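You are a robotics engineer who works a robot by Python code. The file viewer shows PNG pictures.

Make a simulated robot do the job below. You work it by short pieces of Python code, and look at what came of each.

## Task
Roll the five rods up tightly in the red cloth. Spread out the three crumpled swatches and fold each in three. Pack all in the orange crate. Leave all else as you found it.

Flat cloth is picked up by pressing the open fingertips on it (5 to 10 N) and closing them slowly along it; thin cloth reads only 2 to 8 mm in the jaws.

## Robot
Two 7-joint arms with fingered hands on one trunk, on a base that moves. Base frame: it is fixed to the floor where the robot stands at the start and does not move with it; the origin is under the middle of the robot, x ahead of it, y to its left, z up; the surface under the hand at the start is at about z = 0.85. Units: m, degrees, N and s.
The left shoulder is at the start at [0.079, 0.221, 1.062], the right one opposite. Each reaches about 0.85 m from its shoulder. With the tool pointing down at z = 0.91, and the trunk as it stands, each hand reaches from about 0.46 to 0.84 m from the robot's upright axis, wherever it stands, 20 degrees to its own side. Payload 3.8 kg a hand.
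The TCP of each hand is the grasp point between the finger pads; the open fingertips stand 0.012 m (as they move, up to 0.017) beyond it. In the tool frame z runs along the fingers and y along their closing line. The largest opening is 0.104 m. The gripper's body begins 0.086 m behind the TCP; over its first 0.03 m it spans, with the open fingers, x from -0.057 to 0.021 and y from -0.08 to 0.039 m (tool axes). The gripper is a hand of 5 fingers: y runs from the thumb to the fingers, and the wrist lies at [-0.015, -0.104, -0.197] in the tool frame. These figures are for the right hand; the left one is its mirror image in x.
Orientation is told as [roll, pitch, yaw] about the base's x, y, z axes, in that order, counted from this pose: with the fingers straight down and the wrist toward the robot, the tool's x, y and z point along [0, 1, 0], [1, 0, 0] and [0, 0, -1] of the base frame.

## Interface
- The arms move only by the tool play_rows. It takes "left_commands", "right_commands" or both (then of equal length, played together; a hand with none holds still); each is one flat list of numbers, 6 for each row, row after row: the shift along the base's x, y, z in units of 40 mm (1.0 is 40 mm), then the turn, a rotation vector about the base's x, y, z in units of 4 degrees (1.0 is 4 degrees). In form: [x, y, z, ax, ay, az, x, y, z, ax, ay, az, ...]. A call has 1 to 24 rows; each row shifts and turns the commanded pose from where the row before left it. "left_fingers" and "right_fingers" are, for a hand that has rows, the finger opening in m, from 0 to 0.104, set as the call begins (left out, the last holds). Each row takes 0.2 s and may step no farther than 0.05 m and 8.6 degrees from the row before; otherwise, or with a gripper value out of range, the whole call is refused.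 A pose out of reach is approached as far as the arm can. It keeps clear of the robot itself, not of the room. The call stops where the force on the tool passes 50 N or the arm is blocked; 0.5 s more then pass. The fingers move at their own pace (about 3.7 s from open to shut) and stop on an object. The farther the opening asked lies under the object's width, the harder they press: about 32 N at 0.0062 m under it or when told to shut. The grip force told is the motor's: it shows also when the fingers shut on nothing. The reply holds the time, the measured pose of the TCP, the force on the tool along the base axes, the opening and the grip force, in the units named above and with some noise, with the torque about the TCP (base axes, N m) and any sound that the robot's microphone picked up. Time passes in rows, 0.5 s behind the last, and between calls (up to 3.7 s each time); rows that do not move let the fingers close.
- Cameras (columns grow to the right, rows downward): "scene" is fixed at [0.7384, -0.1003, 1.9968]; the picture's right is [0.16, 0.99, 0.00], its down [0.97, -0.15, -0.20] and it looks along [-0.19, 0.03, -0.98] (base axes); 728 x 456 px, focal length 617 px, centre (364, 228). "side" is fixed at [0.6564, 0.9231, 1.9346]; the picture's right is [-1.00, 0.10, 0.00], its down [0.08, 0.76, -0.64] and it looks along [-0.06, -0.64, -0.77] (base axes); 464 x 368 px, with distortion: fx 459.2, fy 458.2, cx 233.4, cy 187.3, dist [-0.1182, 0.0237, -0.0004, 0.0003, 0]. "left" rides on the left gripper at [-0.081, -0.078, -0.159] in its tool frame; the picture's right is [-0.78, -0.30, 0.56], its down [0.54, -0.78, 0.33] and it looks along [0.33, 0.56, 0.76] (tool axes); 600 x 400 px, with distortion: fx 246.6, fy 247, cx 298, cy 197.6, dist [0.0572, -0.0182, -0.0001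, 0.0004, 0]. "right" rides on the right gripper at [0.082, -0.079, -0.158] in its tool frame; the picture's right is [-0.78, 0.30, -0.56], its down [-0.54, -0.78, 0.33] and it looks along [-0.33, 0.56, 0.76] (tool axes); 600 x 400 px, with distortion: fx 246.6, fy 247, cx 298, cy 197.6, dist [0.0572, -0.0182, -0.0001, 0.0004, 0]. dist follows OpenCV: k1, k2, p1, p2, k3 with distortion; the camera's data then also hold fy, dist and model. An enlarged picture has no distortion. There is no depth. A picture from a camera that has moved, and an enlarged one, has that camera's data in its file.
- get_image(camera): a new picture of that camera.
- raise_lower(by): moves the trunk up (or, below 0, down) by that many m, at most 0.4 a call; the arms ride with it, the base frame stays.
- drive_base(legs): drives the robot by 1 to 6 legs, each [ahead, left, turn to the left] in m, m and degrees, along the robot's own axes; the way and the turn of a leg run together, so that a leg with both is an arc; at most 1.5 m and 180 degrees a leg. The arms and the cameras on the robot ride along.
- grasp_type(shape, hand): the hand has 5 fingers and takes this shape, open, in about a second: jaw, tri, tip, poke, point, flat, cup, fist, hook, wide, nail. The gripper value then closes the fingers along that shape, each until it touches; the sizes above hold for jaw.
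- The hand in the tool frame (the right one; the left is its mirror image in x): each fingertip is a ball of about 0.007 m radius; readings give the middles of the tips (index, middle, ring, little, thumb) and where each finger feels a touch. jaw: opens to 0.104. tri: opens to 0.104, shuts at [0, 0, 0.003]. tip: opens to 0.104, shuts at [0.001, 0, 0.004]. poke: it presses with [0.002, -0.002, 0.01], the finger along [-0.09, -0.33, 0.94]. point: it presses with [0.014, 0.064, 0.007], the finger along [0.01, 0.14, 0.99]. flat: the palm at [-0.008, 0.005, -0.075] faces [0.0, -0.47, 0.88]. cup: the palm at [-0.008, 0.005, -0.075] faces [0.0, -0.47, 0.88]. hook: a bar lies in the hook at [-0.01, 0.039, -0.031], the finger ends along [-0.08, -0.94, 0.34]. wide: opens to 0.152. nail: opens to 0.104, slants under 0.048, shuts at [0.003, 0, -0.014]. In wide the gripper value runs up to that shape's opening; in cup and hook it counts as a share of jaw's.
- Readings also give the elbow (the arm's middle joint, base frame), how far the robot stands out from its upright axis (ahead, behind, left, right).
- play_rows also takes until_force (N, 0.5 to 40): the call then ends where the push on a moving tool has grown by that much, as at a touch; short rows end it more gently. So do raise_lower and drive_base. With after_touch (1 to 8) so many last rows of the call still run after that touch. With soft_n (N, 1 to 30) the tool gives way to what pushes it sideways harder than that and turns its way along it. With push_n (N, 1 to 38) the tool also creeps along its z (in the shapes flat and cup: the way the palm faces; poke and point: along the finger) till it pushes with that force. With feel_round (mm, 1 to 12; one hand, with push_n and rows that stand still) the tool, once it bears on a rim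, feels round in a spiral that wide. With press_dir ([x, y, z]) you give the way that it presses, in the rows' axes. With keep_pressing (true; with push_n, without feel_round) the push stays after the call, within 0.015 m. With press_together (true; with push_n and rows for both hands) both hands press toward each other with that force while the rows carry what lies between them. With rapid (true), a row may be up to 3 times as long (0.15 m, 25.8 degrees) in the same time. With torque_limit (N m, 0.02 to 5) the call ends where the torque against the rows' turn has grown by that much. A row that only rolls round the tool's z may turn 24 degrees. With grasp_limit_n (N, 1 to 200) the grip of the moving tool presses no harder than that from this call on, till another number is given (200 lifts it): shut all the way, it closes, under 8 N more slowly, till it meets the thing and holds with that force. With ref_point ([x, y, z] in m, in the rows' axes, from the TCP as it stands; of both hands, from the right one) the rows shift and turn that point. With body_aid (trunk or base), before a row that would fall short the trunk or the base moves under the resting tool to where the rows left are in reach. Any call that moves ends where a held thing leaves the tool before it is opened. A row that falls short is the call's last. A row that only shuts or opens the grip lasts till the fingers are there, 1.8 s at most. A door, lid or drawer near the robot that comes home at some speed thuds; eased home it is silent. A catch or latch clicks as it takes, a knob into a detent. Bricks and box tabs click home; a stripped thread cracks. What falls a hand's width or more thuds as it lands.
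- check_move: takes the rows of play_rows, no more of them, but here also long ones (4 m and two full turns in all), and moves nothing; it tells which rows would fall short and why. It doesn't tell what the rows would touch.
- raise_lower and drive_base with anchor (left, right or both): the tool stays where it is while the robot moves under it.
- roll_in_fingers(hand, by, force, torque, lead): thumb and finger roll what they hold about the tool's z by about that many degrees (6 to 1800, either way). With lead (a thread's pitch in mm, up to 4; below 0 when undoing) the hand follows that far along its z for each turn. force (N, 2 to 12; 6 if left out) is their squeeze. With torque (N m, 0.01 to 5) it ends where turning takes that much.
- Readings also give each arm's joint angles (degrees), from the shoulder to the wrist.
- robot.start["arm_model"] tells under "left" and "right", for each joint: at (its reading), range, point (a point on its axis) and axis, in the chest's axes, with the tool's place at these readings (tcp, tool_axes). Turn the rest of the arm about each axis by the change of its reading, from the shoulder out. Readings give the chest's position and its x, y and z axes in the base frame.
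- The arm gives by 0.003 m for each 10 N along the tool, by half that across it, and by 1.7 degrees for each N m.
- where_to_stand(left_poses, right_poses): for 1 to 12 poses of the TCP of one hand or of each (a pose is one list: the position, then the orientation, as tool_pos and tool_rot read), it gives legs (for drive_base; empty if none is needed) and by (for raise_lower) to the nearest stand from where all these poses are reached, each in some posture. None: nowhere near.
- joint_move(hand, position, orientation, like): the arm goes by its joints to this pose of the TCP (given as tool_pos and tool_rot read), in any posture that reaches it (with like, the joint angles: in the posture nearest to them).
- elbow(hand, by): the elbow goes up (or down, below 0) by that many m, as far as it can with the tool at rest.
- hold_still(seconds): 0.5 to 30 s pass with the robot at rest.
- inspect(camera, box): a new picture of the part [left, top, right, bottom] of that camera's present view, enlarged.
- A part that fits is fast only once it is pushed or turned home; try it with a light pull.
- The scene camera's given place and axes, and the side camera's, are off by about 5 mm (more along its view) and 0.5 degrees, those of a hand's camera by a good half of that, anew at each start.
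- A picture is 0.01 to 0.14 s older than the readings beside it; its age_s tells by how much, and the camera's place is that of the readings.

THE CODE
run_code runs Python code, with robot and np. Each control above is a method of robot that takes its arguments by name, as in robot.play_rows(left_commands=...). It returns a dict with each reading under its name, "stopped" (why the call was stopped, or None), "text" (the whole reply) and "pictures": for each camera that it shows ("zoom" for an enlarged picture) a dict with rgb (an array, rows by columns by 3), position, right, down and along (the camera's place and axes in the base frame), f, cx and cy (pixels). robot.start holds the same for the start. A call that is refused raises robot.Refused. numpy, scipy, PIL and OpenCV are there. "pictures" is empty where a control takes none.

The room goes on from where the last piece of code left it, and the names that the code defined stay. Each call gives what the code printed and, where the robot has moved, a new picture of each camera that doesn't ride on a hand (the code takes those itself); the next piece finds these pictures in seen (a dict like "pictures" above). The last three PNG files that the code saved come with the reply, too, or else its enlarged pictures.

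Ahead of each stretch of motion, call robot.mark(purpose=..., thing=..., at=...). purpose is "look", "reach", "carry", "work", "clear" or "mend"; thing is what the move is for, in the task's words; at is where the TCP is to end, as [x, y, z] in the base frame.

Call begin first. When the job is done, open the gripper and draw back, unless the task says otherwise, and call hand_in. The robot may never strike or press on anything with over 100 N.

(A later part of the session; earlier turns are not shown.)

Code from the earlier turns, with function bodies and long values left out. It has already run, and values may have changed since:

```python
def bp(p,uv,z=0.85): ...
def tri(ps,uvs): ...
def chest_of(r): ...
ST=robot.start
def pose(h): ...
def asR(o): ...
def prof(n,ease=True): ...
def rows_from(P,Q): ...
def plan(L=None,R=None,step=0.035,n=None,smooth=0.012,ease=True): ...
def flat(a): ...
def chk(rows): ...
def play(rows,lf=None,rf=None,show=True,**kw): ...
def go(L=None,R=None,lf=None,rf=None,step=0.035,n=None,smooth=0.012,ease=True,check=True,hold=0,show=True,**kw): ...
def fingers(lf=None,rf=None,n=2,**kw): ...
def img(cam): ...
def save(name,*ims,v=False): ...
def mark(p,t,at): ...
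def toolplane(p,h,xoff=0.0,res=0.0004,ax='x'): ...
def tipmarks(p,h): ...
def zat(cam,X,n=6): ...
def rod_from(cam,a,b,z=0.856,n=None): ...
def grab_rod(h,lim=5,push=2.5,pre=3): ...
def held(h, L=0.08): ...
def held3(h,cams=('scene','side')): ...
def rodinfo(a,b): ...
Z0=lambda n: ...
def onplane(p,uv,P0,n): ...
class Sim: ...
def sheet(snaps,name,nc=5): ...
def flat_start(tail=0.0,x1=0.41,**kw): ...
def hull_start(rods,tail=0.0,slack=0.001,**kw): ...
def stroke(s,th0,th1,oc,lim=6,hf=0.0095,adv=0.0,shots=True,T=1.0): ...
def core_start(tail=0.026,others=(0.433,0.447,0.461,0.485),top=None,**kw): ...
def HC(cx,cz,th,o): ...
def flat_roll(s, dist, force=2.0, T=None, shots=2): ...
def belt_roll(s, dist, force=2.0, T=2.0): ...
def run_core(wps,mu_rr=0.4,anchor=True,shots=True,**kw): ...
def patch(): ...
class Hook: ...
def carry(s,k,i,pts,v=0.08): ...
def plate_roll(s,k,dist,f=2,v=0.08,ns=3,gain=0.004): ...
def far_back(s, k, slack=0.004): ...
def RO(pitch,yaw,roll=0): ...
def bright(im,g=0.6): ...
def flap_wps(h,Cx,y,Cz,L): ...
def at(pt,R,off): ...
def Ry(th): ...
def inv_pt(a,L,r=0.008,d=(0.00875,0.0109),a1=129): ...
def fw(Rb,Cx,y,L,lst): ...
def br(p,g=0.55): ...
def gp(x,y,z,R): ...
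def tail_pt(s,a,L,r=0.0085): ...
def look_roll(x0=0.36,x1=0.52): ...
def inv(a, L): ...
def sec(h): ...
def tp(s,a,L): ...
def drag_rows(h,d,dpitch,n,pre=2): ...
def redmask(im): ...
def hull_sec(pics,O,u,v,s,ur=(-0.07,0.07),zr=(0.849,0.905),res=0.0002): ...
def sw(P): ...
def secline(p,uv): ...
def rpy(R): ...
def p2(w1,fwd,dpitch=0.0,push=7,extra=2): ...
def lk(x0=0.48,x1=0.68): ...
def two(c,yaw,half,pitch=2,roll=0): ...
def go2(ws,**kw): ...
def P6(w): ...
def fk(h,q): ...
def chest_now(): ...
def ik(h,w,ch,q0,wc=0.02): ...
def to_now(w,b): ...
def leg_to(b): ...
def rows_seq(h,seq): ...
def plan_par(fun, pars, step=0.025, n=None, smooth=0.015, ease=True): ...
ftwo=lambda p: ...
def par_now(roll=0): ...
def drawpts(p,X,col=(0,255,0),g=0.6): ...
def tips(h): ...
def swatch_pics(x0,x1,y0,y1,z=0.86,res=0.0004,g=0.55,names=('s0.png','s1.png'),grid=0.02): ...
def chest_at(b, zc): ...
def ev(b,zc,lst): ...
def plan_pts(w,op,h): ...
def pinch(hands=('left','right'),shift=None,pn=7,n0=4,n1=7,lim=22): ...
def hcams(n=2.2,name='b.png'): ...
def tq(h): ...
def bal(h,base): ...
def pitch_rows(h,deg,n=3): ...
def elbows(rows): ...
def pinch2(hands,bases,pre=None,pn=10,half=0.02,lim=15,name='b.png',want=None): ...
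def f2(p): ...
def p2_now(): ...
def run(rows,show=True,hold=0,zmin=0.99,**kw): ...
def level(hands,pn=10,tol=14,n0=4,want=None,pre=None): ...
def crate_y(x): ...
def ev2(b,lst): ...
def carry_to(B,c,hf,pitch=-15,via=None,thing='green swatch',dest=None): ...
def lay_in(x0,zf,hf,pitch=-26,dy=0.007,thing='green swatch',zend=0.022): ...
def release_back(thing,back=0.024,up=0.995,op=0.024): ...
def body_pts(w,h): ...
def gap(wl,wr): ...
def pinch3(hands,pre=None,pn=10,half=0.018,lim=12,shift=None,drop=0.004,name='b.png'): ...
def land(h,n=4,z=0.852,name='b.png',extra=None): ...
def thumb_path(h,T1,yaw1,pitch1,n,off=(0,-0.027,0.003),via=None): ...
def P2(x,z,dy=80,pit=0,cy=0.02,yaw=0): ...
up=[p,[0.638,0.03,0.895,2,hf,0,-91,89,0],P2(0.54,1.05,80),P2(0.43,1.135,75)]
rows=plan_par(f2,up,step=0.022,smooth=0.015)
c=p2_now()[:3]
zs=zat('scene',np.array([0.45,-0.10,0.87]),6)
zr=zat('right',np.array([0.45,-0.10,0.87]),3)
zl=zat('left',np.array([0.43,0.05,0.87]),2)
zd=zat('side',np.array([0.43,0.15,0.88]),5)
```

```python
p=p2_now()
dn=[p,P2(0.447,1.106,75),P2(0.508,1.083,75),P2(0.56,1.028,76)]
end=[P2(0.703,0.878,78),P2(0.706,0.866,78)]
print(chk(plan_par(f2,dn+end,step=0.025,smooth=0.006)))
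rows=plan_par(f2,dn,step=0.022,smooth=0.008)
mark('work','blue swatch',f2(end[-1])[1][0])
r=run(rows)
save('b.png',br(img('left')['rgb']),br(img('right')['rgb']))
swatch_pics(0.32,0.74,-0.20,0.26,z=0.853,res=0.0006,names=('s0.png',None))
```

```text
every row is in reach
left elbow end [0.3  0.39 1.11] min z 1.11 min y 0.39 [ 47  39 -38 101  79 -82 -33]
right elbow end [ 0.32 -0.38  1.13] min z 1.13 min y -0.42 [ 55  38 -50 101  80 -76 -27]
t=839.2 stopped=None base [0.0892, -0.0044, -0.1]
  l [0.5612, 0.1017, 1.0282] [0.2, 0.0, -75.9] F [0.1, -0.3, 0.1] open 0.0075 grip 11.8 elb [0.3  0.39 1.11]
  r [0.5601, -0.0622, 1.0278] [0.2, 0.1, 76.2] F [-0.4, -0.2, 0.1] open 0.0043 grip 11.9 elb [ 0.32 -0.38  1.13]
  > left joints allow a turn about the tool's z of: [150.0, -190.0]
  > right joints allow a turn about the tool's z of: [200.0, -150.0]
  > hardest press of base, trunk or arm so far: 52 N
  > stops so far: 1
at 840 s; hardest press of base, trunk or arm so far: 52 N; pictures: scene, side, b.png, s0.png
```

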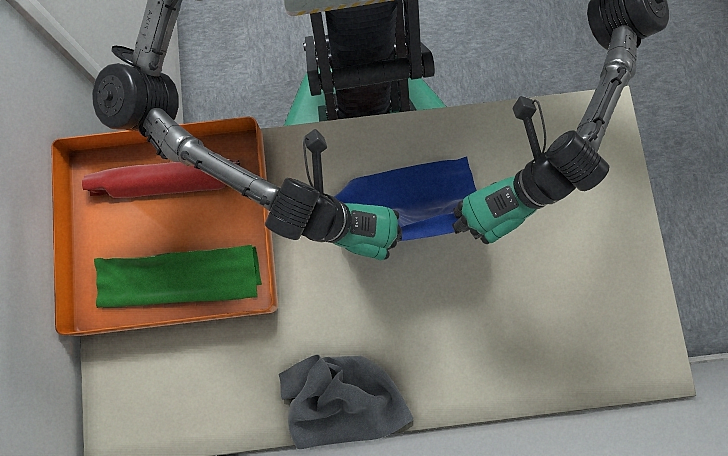

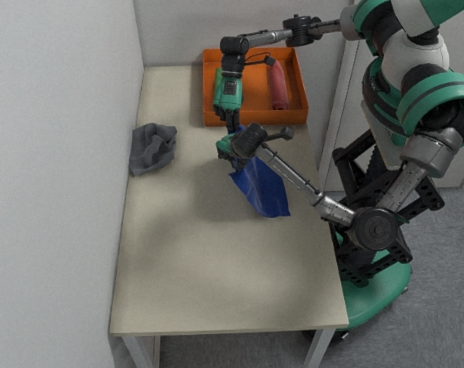

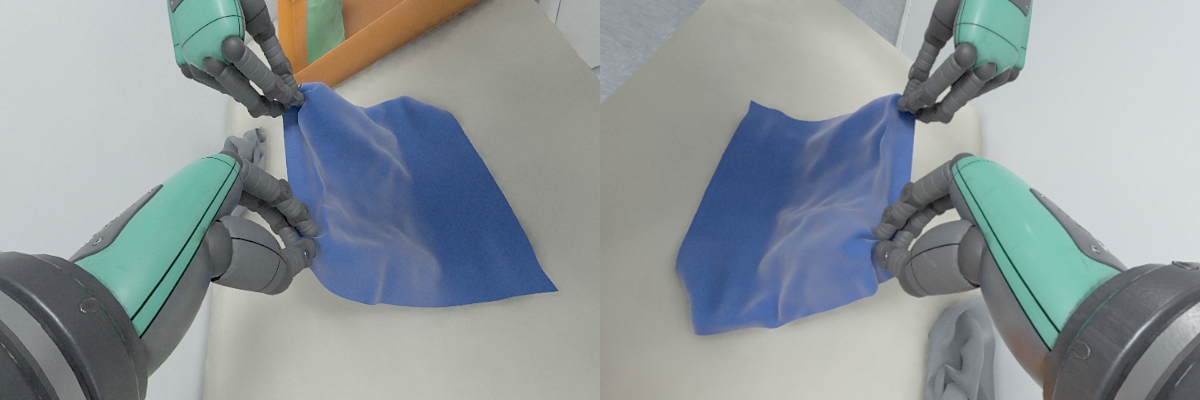

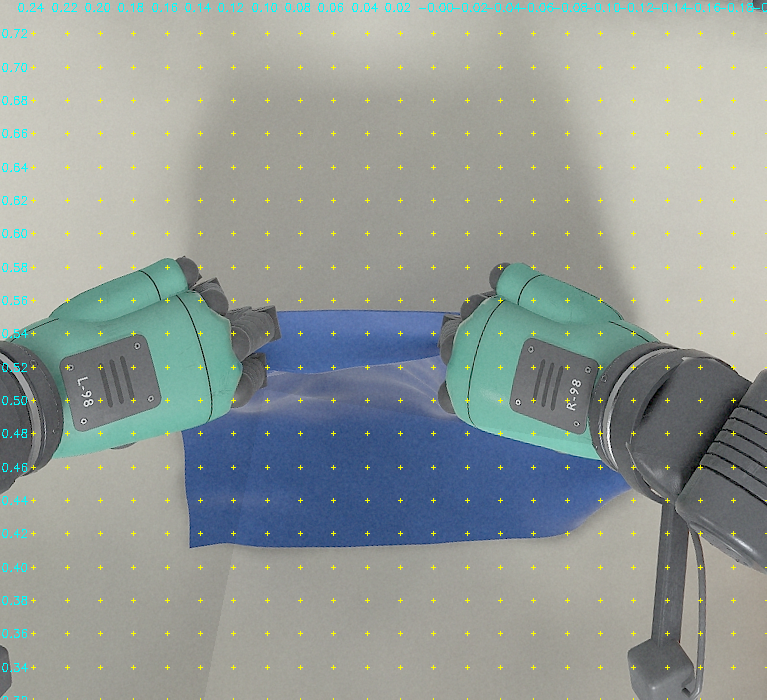

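```python
p=p2_now()
end=[p,P2(0.688,0.892,82),P2(0.698,0.866,85)]
rows=plan_par(f2,end,step=0.022,smooth=0.008)
print(chk(rows))
r=run(rows)
hcams(1.8)
swatch_pics(0.36,0.78,-0.20,0.26,z=0.853,res=0.0005,names=('s0.png',None))
```

```text
right hand would fall short: row 12 (row 12: the arm is stretched; short by 0.003 m and 0.0 degrees; the last pose is in reach with the trunk moved by -0.1 m; with body_aid the robot looks for a place from which the rows are in reach)
right hand would fall short: row 12 (row 12: the arm is stretched; short by 0.003 m and 0.0 degrees; the last pose is in reach with the trunk moved by -0.1 m; with body_aid the robot looks for a place from which the rows are in reach)
Traceback (most recent call last):
  File "code270", line 5, in <module>
    r=run(rows)
  File "code204", line 10, in run
    if 'fall short' in t: print(t); raise RuntimeError('short')
                                    ^^^^^^^^^^^^^^^^^^^^^^^^^^^
RuntimeError: short
at 840 s; hardest press of base, trunk or arm so far: 52 N; pictures: scene, side
```

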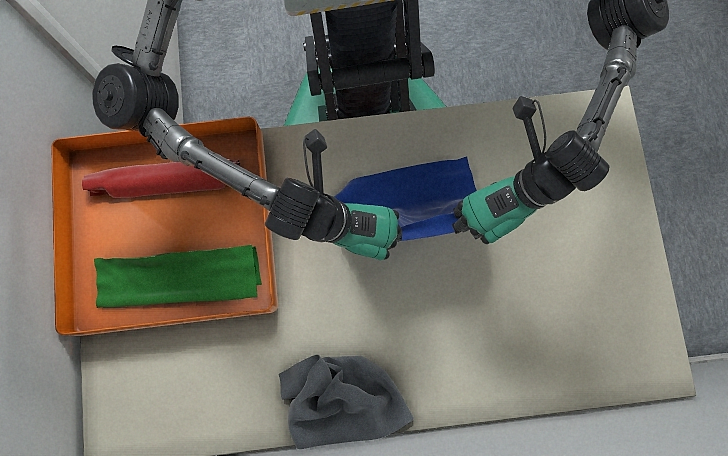

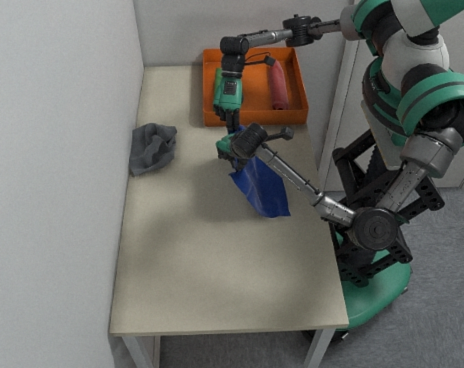

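```python
end=[p,P2(0.686,0.892,78),P2(0.695,0.865,79)]
rows=plan_par(f2,end,step=0.022,smooth=0.008)
r=run(rows)
hcams(1.8)
swatch_pics(0.36,0.78,-0.20,0.26,z=0.853,res=0.0005,names=('s0.png',None))
```

```text
left elbow end [0.37 0.26 1.12] min z 1.10 min y 0.26 [ 59  12 -44  37  77 -69 -74]
right elbow end [ 0.37 -0.25  1.13] min z 1.12 min y -0.36 [ 61   9 -52  35  82 -65 -71]
t=842.5 stopped=None base [0.0892, -0.0044, -0.1]
  l [0.6936, 0.1022, 0.8646] [-0.1, 0.3, -78.8] F [0.0, 0.2, 0.1] open 0.0075 grip 12.1 elb [0.37 0.25 1.13]
  r [0.6948, -0.0627, 0.865] [-0.2, -0.1, 78.8] F [0.0, -0.2, 0.0] open 0.0043 grip 11.4 elb [ 0.38 -0.24  1.14]
  > left joints allow a turn about the tool's z of: [0.0, -150.0]
  > right joints allow a turn about the tool's z of: [140.0, 0.0]
  > hardest press of base, trunk or arm so far: 52 N
  > stops so far: 1
at 842 s; hardest press of base, trunk or arm so far: 52 N; pictures: scene, side, b.png, s0.png
```

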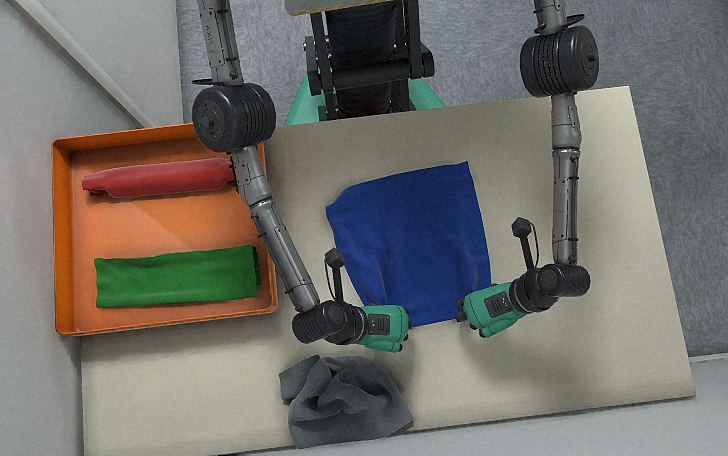

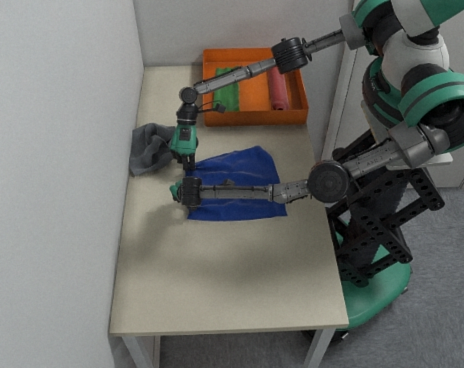

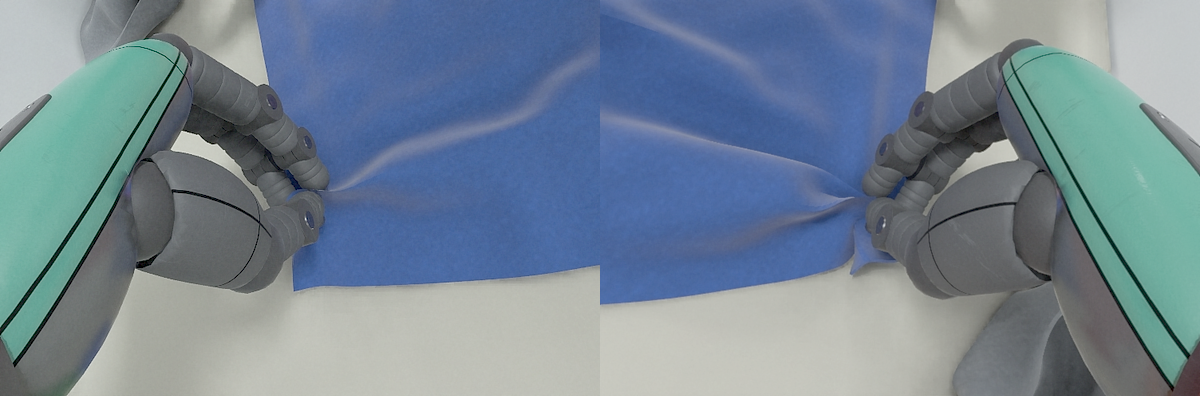

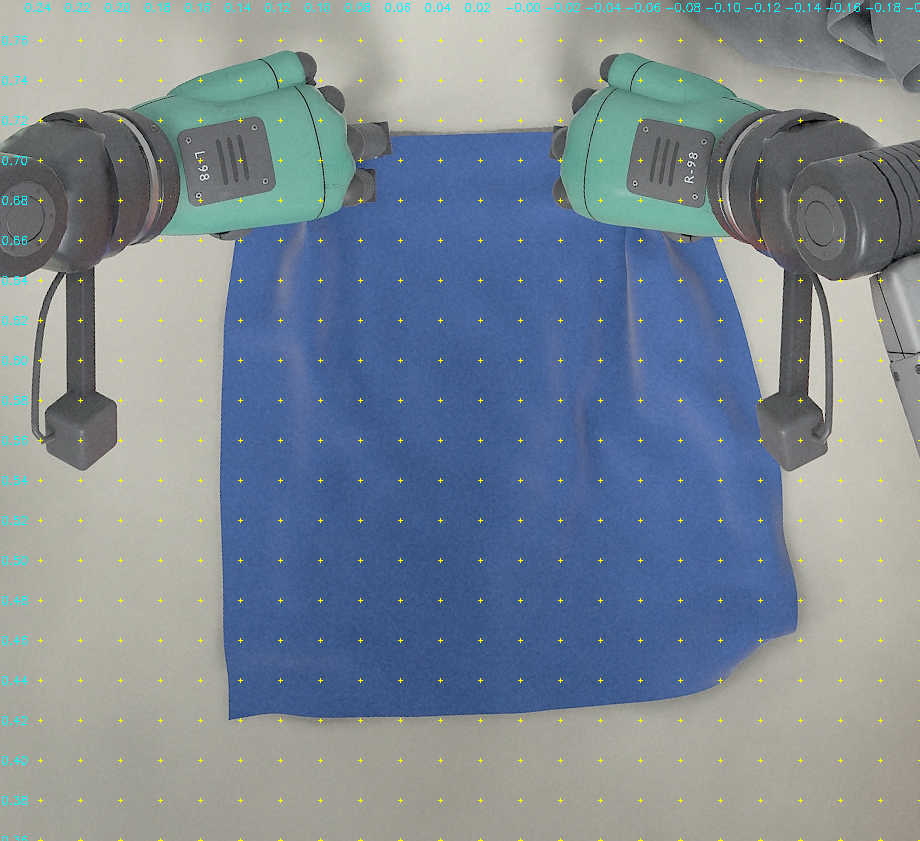

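```python
p=p2_now()
q=p.copy(); q[2]=0.861; q[5]=-7
mark('work','blue swatch',[0.693,-0.09,0.862])
r=run(plan_par(f2,[p,q],n=3,ease=False),show=False)
rows={'left':np.zeros((9,6)),'right':np.zeros((9,6))}
rows['right'][3:8,1]=-0.030/5/0.04; rows['right'][3:8,0]=0.004/5/0.04; rows['left'][3:8,0]=0.004/5/0.04; rows['left'][3:8,1]=-0.002/5/0.04
r=play({h:np.zeros((2,6)) for h in rows},push_n=3,show=False)
r=run(rows,lf=0.04,rf=0.04,push_n=3,grasp_limit_n=200)
hcams(1.8)
swatch_pics(0.36,0.78,-0.20,0.26,z=0.853,res=0.0005,names=('s0.png',None))
```

```text
left elbow end [0.36 0.26 1.12] min z 1.12 min y 0.26 [ 58  12 -38  32  82 -69 -82]
right elbow end [ 0.37 -0.25  1.13] min z 1.13 min y -0.25 [ 60   9 -46  30  86 -65 -79]
left elbow end [0.37 0.25 1.13] min z 1.12 min y 0.25 [ 60  10 -38  27  82 -69 -85]
right elbow end [ 0.37 -0.25  1.13] min z 1.13 min y -0.25 [ 62   9 -45  26  88 -67 -84]
t=847.1 stopped=None base [0.0892, -0.0044, -0.1]
  l [0.698, 0.1006, 0.864] [0.1, -7.1, -78.8] F [0.2, -0.5, 0.8] open 0.0391 grip 0.0 elb [0.37 0.25 1.13]
  r [0.6994, -0.0916, 0.8639] [0.0, -6.9, 78.8] F [-0.5, 1.4, 5.3] open 0.039 grip 0.1 elb [ 0.37 -0.25  1.14]
  > left joints allow a turn about the tool's z of: [0.0, -160.0]
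  > right joints allow a turn about the tool's z of: [160.0, 0.0]
  > hardest press of base, trunk or arm so far: 52 N
  > stops so far: 1
at 847 s; hardest press of base, trunk or arm so far: 52 N; pictures: scene, side, b.png, s0.png
```

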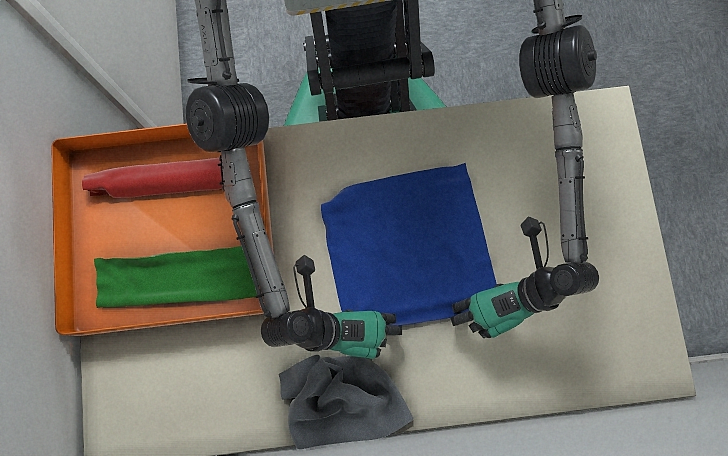

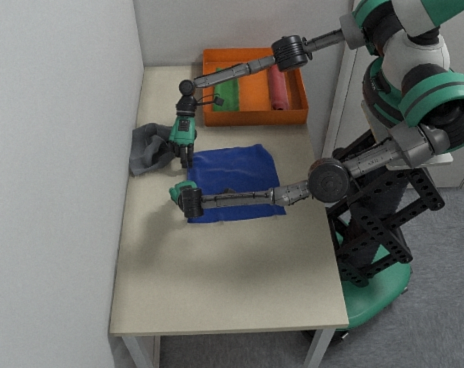

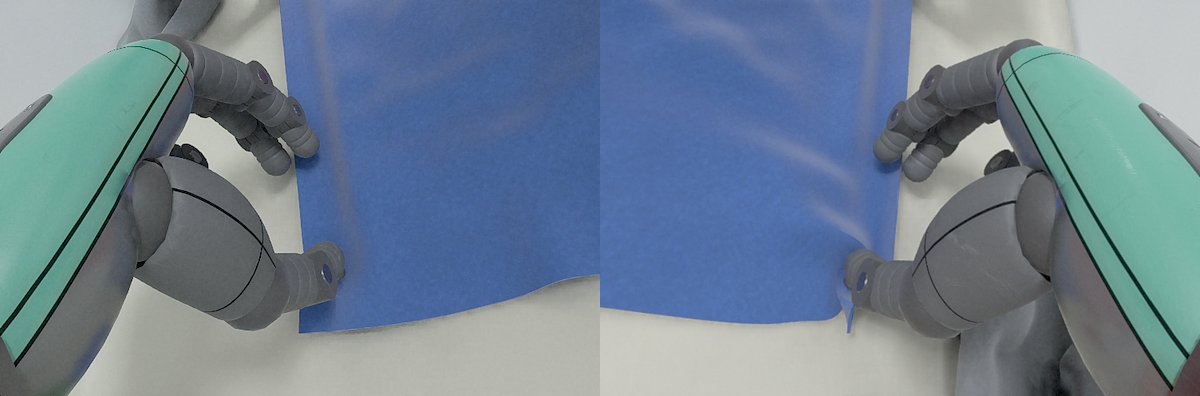

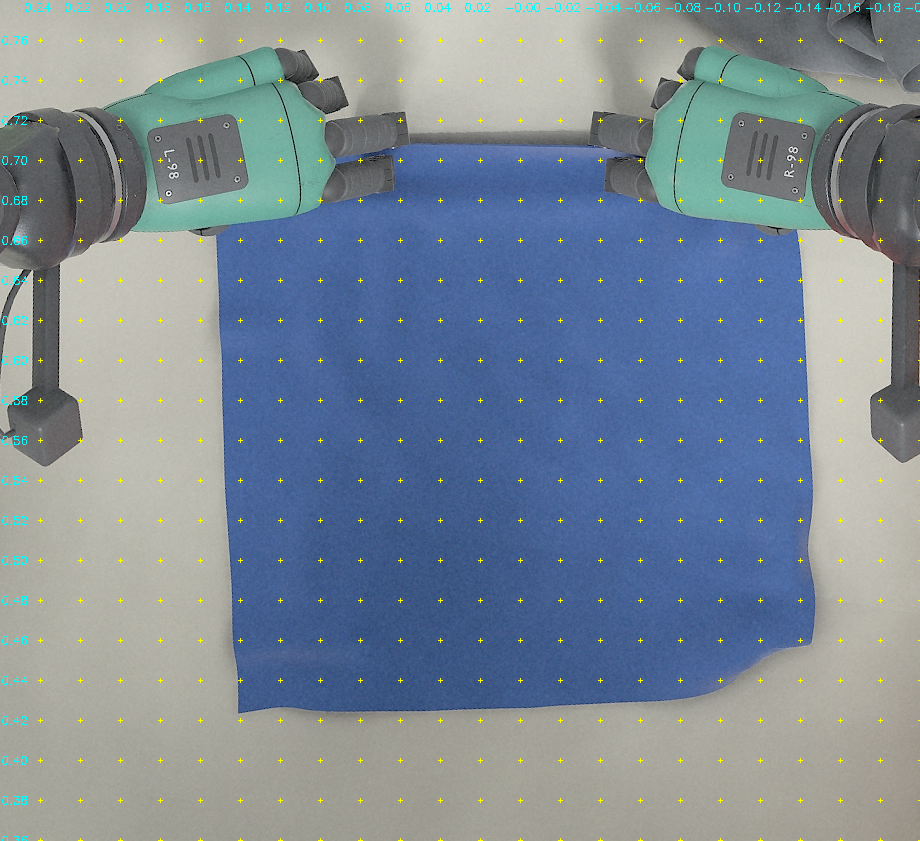

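```python
PL,RL=pose('left'); PR,RR=pose('right')
wl=(np.array([0.518,0.121,0.905]),RO(0,2.3)); wr=(np.array([0.528,-0.120,0.905]),RO(0,2.3))
rows=plan(L=[(PL+[-0.004,0.003,0.03],RO(-6,-76)),(np.array([0.61,0.12,0.925]),RO(-3,-40)),wl],R=[(PR+[-0.004,-0.003,0.03],RO(-6,76)),(np.array([0.615,-0.115,0.925]),RO(-3,42)),wr],step=0.028)
mark('reach','blue swatch',wr[0]-[0,0,0.04])
r=run(rows,hold=4)
BS={h:tq(h) for h in ('left','right')}; print(BS)
swatch_pics(0.36,0.78,-0.22,0.24,z=0.852,res=0.0005); hcams(1.3)
```

```text
left elbow end [0.18 0.34 1.  ] min z 1.00 min y 0.30 [ 11  27 -32 122   4 -85  42]
right elbow end [ 0.2  -0.37  1.03] min z 1.03 min y -0.39 [ 18  34 -39 120  12 -81  45]
t=851.7 stopped=None base [0.0892, -0.0044, -0.1]
  l [0.5184, 0.1203, 0.9045] [-0.2, 0.2, 2.3] F [-0.2, 0.1, -0.2] open 0.0394 grip 0.0 elb [0.19 0.36 1.02]
  r [0.5284, -0.1203, 0.903] [0.1, -0.2, 2.2] F [0.0, -0.5, -0.3] open 0.0404 grip 0.0 elb [ 0.22 -0.39  1.05]
  > left_mean force: [0.03, 0.15, -0.02]
  > right_mean force: [0.01, -0.39, 0.04]
  > left joints allow a turn about the tool's z of: [230.0, -70.0]
  > right joints allow a turn about the tool's z of: [80.0, -220.0]
  > hardest press of base, trunk or arm so far: 52 N
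  > stops so far: 1
{'left': (array([-0.03, -0.05, -0.02]), array([ 0.03,  0.15, -0.02])), 'right': (array([ 0.07, -0.02,  0.03]), array([ 0.01, -0.39,  0.04]))}
at 852 s; hardest press of base, trunk or arm so far: 52 N; pictures: scene, side, s0.png, s1.png, b.png
```

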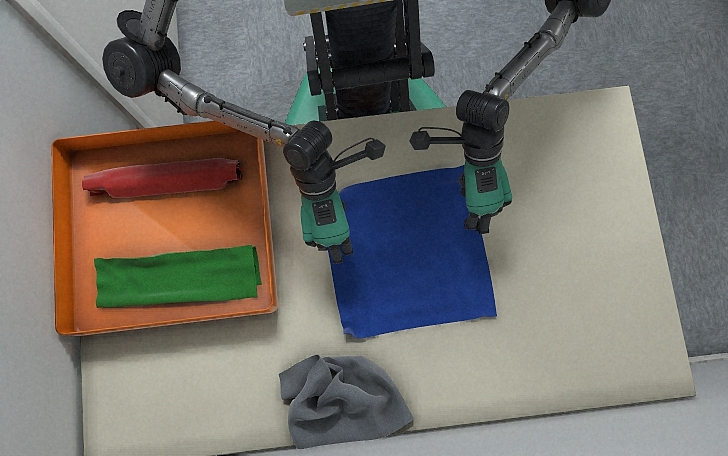

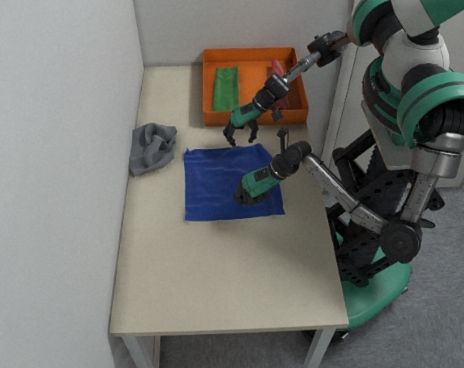

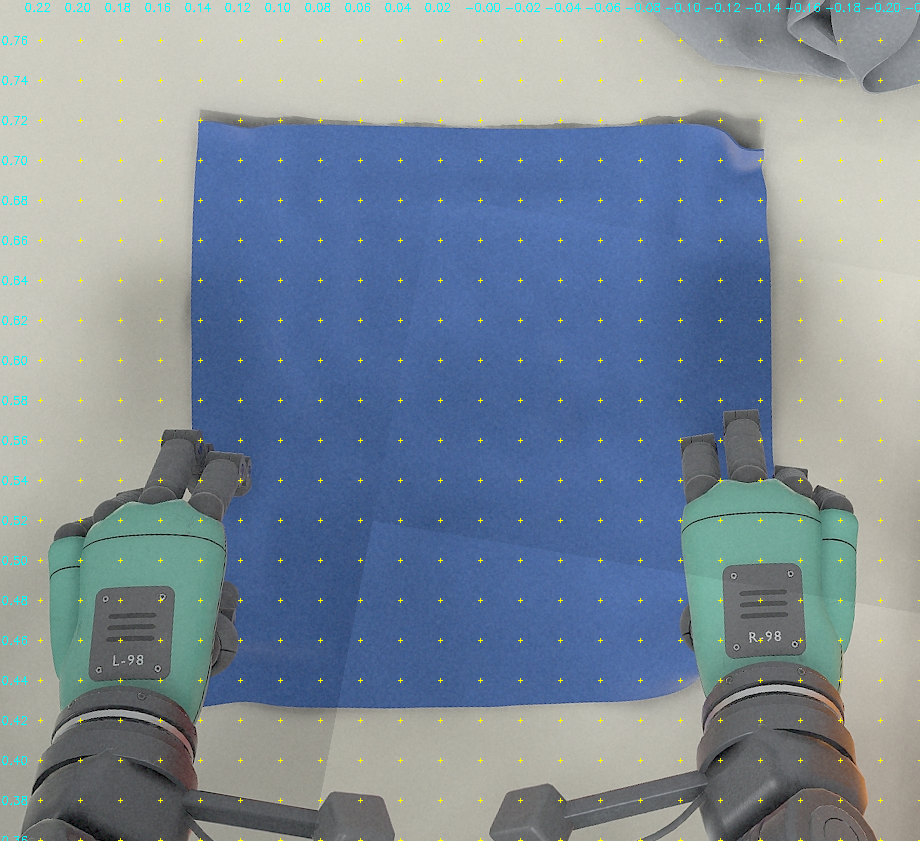

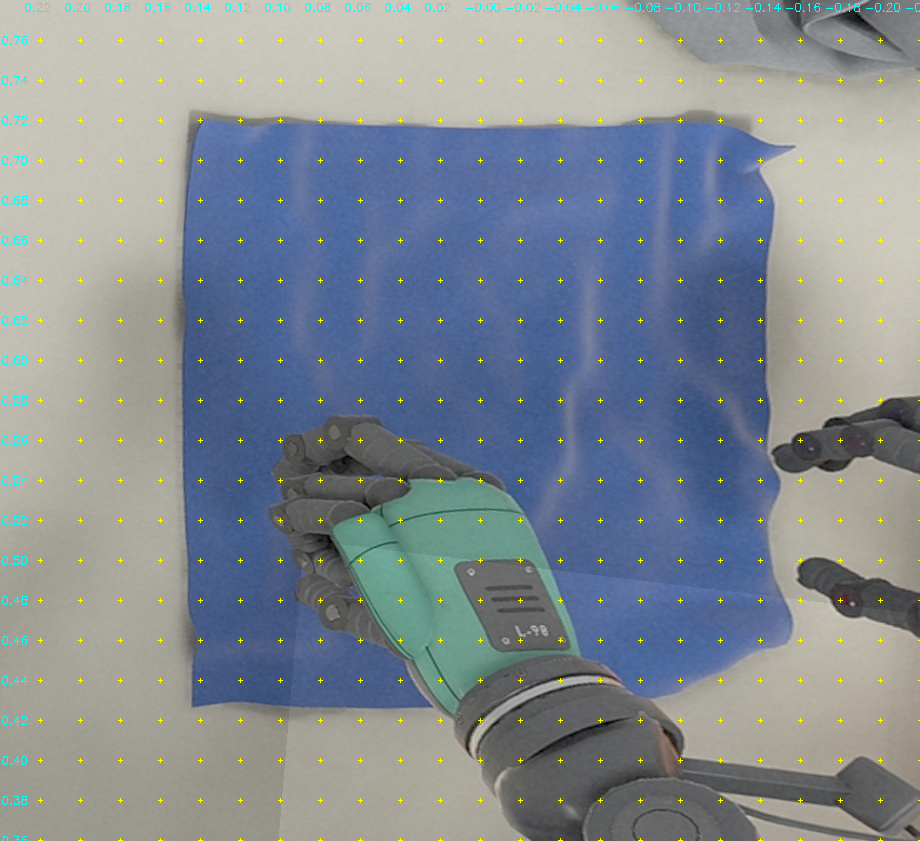

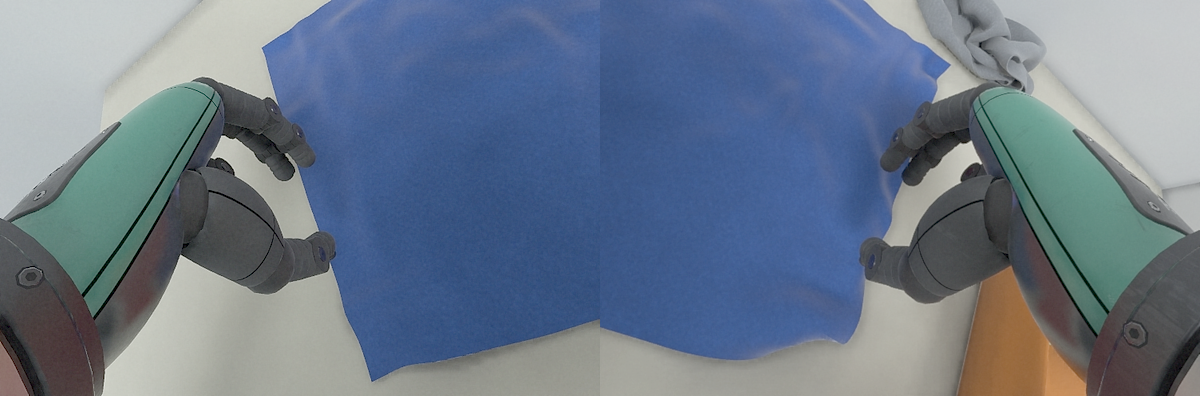

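```python
wl=(np.array([0.523,0.118,0.866]),RO(0.1,0.5)); wr=(np.array([0.525,-0.120,0.866]),RO(0.1,0.5))
mark('work','blue swatch',wr[0])
r=run(plan(L=[wl],R=[wr],n=4),show=False)
r=pinch2(('left','right'),BS,lim=12)
```

```text
left elbow end [0.19 0.36 1.02] min z 1.02 min y 0.36 [ 14  33 -40 117   6 -77  48]
right elbow end [ 0.21 -0.39  1.04] min z 1.04 min y -0.39 [ 21  38 -48 116  10 -75  55]
left tool dF [  0.4  -0.1 -10.1] dT [0.34  0.012 0.028] load centre y -33.5 x 0.7 mm
right tool dF [ -0.5  -0.2 -12.1] dT [ 0.01 -0.03 -0.03] load centre y -0.7 x -2.0 mm
  pitch [[-0.3, -0.1, 0.3], [0.1, -0.3, 0.5]] [0.8609, 0.8611]
left tool dF [ 0.7  0.  -8.8] dT [ 0.03 -0.02  0.03] load centre y -3.5 x -3.1 mm
right tool dF [  0.1  -0.4 -10.6] dT [-0.07  -0.041 -0.01 ] load centre y 7.0 x -3.9 mm
  pitch [[-0.3, 0.2, 0.3], [0.0, -0.3, 0.5]] [0.8607, 0.8609]
t=857.0 stopped=stopped in row 1 (left hand): the held thing left the tool; the commanded pose is now the measured one base [0.0892, -0.0044, -0.1]
  l [0.524, 0.1178, 0.8605] [-0.5, -0.2, 0.3] F [-1.4, -0.3, 6.8] open 0.0173 grip 0.1 elb [0.18 0.36 1.02]
  r [0.5255, -0.1202, 0.86] [0.1, -0.3, 0.5] F [0.0, -0.3, 2.4] open 0.0123 grip 23.1 elb [ 0.21 -0.39  1.04]
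  > left joints allow a turn about the tool's z of: [220.0, -80.0]
  > right joints allow a turn about the tool's z of: [80.0, -220.0]
  > hardest press of base, trunk or arm so far: 52 N
  > stops so far: 1
  > stopped in row 1 (left hand): the held thing left the tool; the commanded pose is now the measured one
left tool dF [-0.5 -1.4 -6.8] dT [-0.041  0.05  -0.039] load centre y 8.2 x 8.1 mm
  open 0.0173
right tool dF [ 0.1  0.  -2.4] dT [-0.07   0.059 -0.02 ] load centre y 29.9 x 24.8 mm
  open 0.0123
left open 0.0 grip 12.2 [0.5241, 0.1173, 0.8611] [-0.0089, 0.0, 0.0033] [0.0111, 0.0022, 0.0042] [0.0014, -0.0086, 0.0034]
right open 0.0073 grip 12.0 [0.5264, -0.1205, 0.8608] [0.009, 0.0113, 0.0038] [-0.0091, 0.0064, 0.002] [0.0027, -0.0012, -0.001]
at 859 s; hardest press of base, trunk or arm so far: 52 N; pictures: scene, side, a.png, b.png
```

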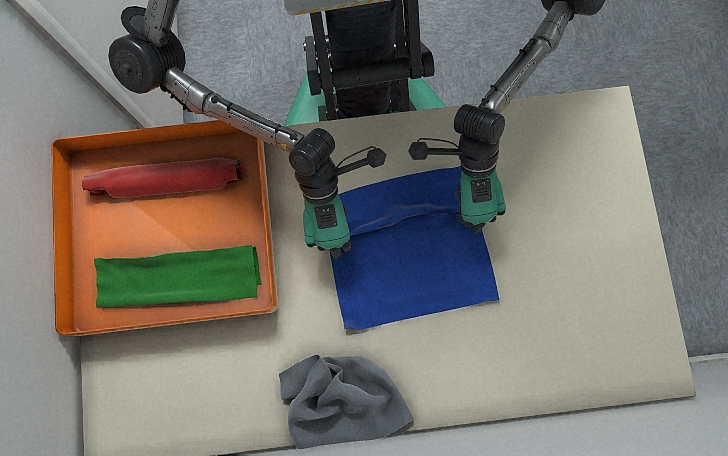

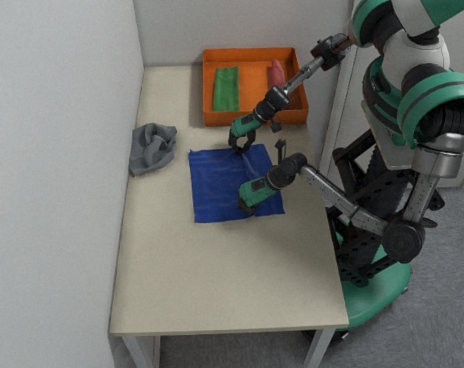

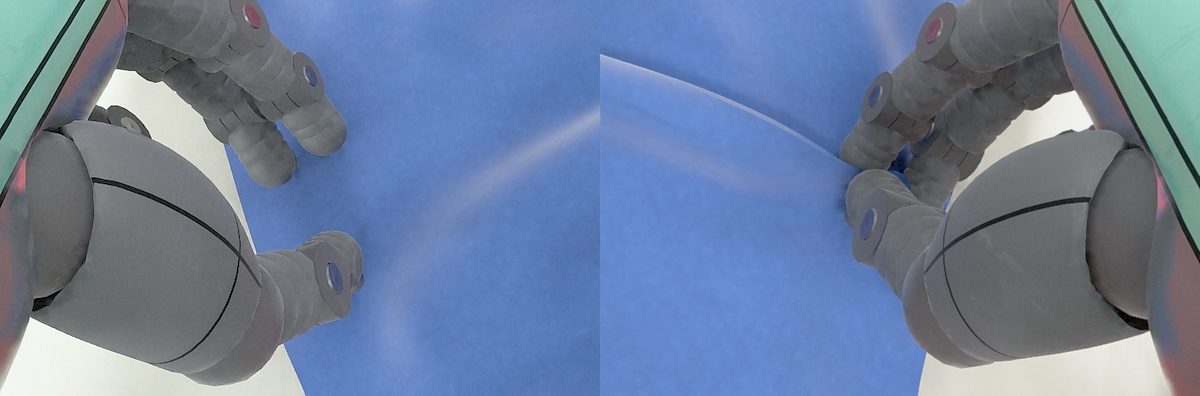

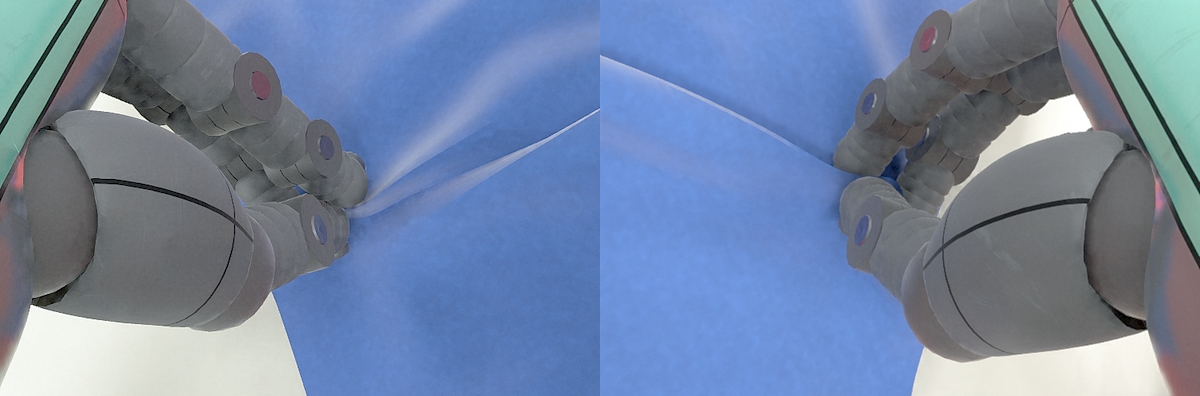

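```python
PL,RL=pose('left')
mark('mend','blue swatch',PL+[0,0,0.01])
r=play(plan(L=[(PL+[0,0,0.011],RL)],n=3,ease=False))
hcams(2.2)
swatch_pics(0.36,0.78,-0.22,0.24,z=0.852,res=0.0005,names=('s0.png',None))
```

```text
t=860.4 stopped=None base [0.0892, -0.0044, -0.1]
  l [0.5242, 0.1176, 0.8698] [-0.3, 0.2, 0.3] F [-0.1, 0.1, -0.5] open 0.0 grip 12.3 elb [0.19 0.36 1.02]
  r [0.5265, -0.1204, 0.8608] [0.1, -0.4, 0.4] F [-0.4, -1.6, 5.3] open 0.0073 grip 11.9 elb [ 0.21 -0.39  1.04]
  > left joints allow a turn about the tool's z of: [220.0, -80.0]
  > hardest press of base, trunk or arm so far: 52 N
  > stops so far: 1
at 860 s; hardest press of base, trunk or arm so far: 52 N; pictures: scene, side, b.png, s0.png
```

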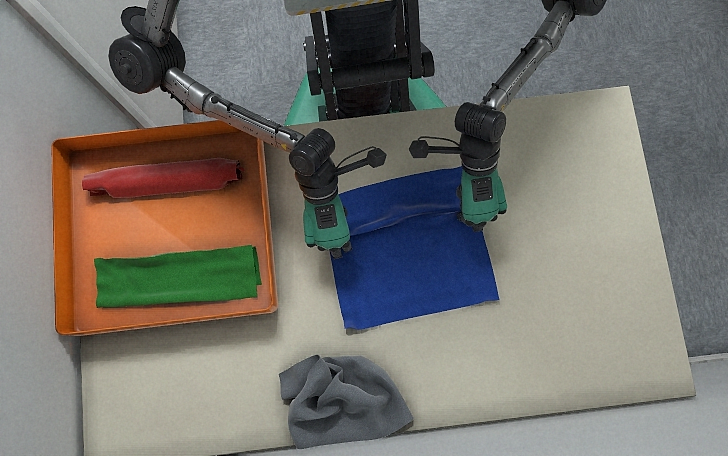

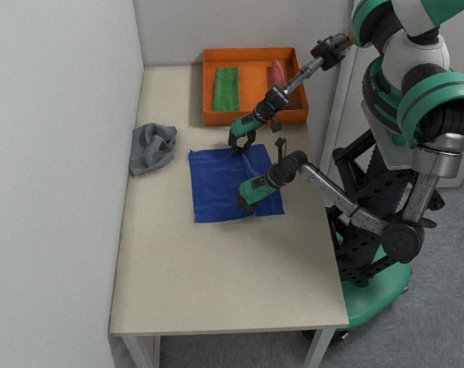

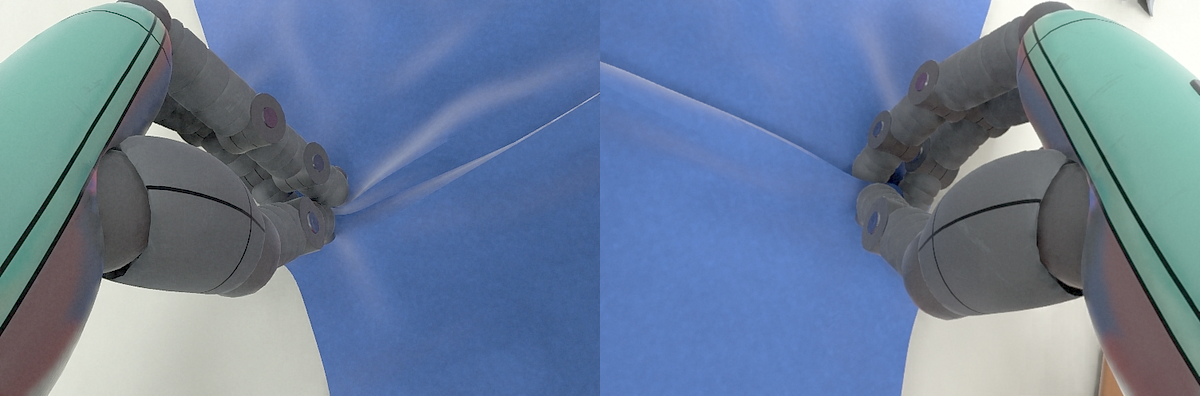

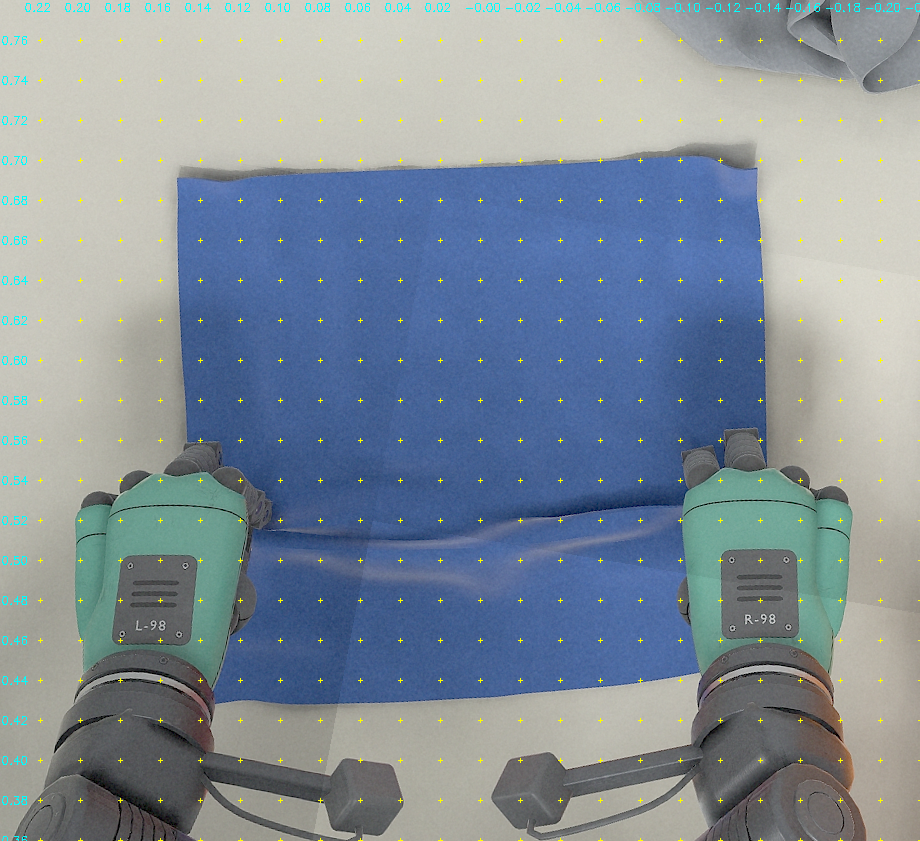

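```python
PL,RL=pose('left')
w=(np.array([0.518,0.118,0.8655]),RO(0.0,0.5))
mark('mend','blue swatch',w[0]-[0,0,0.005])
rows=plan(L=[w],n=2,ease=False); rows={'left':np.vstack([rows['left'],np.zeros((4,6))])}
r=play(rows,lf=0.04)
BS['left']=tq('left')
_,i1=land('left',2.5,name=None); save('c.png',i1)
```

```text
t=861.9 stopped=None base [0.0892, -0.0044, -0.1]
  l [0.5179, 0.1185, 0.8665] [0.2, 0.0, 0.3] F [0.0, 0.3, 0.2] open 0.0396 grip 0.0 elb [0.18 0.36 1.02]
  r [0.5265, -0.1204, 0.8608] [0.1, -0.4, 0.4] F [-0.6, -1.8, 5.4] open 0.0072 grip 12.0 elb [ 0.21 -0.39  1.04]
  > left_mean force: [-0.04, 0.24, 0.03]
  > right_mean force: [-0.37, -1.77, 5.3]
  > left joints allow a turn about the tool's z of: [230.0, -80.0]
  > hardest press of base, trunk or arm so far: 52 N
  > stops so far: 1
[[0.5453 0.1095 0.8624]
 [0.5451 0.1267 0.8627]
 [0.4899 0.1183 0.8645]]
at 862 s; hardest press of base, trunk or arm so far: 52 N; pictures: scene, side, c.png
```

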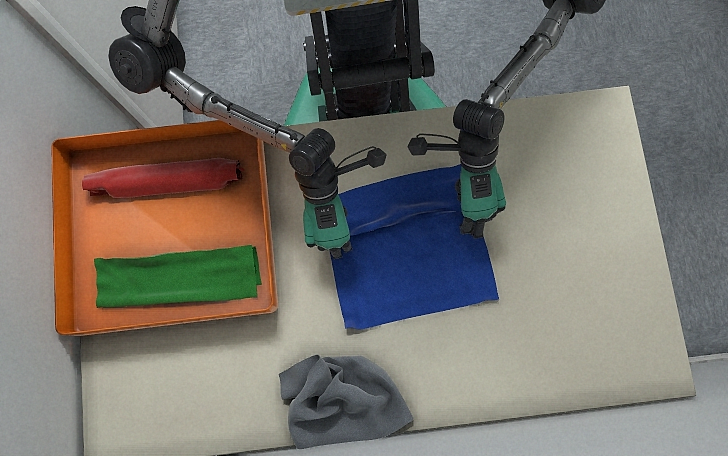

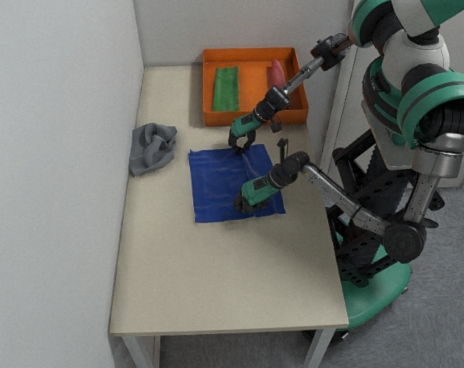

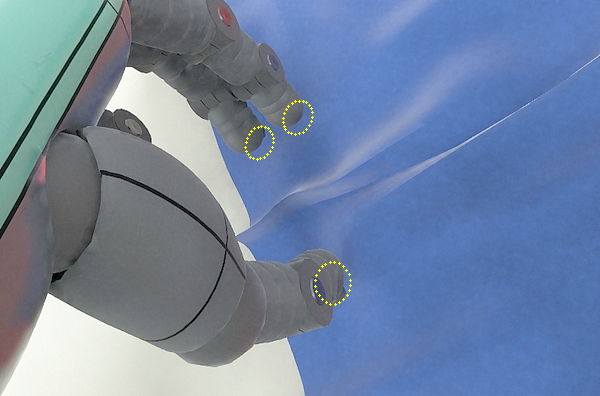

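```python
r=pinch3(['left'],pre={'left':[0.002,0,0]},pn=9)
print(ST['left_fingertips'])
```

```text
left tool dF [-0.1 -1.8 -9.9] dT [ 0.15  -0.009  0.   ] load centre y -13.2 x -0.8 mm
  rot [[0.0, 0.1, 0.3]] [0.8609]
left open 0.0056 grip 12.2 [0.5211, 0.1178, 0.8598]
[[-0.0077, 0.0076, 0.0032], [0.0089, 0.007, 0.0024], [0.0249, -0.0045, -0.0654], [0.0366, -0.0053, -0.0701], [-0.0002, -0.005, 0.0009]]
at 867 s; hardest press of base, trunk or arm so far: 52 N; pictures: scene, side, b.png
```

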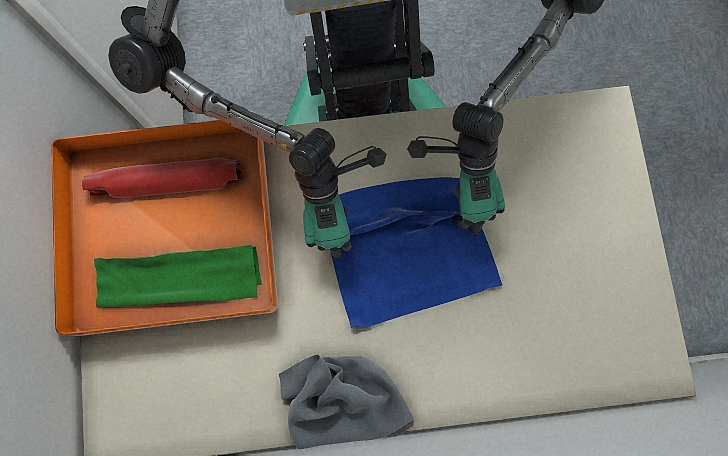

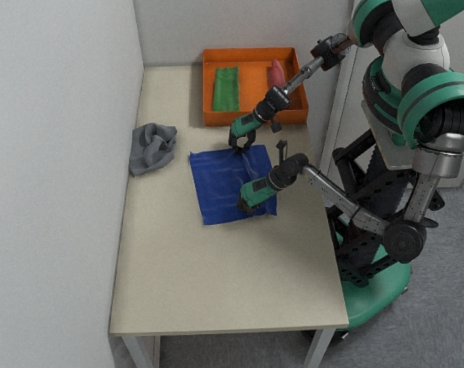

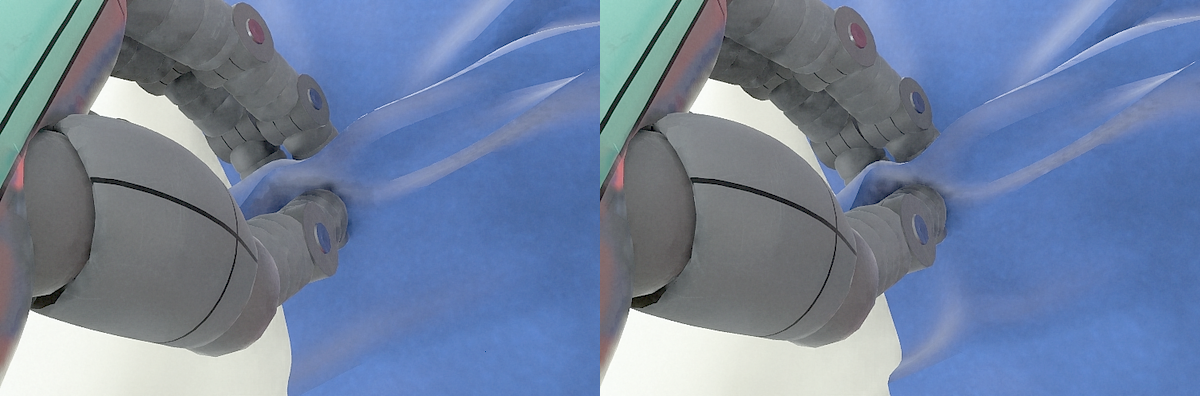

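```python
p=p2_now(); hf=p[4]+0.0005; print(p)
pts=[p,[0.515,-0.002,0.93,1,hf,-5,0,0,0],[0.455,-0.005,1.055,0,hf,-14,0,0,0]]
rows=plan_par(f2,pts,step=0.02,smooth=0.01)
mark('work','blue swatch',f2(pts[-1])[1][0])
r=run(rows,zmin=0.97)
save('b.png',br(img('left')['rgb']),br(img('right')['rgb']))
save('c.png',br(zat('side',[0.45,0.0,0.96],3)['rgb']),br(zat('scene',[0.47,0,0.98],2.5)['rgb']))
```

```text
[ 0.5235 -0.0013  0.8602  1.178   0.1192 -0.35   -0.778  -0.778  -0.0008]
left hand would fall short: row 10, 11, 12, 13 (row 10: joint 4 at its end (1 is at the shoulder); short by 0.009 m and 1.0 degrees; the last pose is in reach with the trunk moved by 0.1 m; with body_aid the robot looks for a place from which the rows are in reach)
right hand would fall short: row 10, 11, 12, 13 (row 10: joint 4 at its end (1 is at the shoulder); short by 0.008 m and 1.0 degrees; the last pose is in reach with the trunk moved by 0.1 m; with body_aid the robot looks for a place from which the rows are in reach)
Traceback (most recent call last):
  File "code280", line 5, in <module>
    r=run(rows,zmin=0.97)
  File "code204", line 10, in run
    if 'fall short' in t: print(t); raise RuntimeError('short')
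                                    ^^^^^^^^^^^^^^^^^^^^^^^^^^^
RuntimeError: short
at 867 s; hardest press of base, trunk or arm so far: 52 N; pictures: scene, side
```

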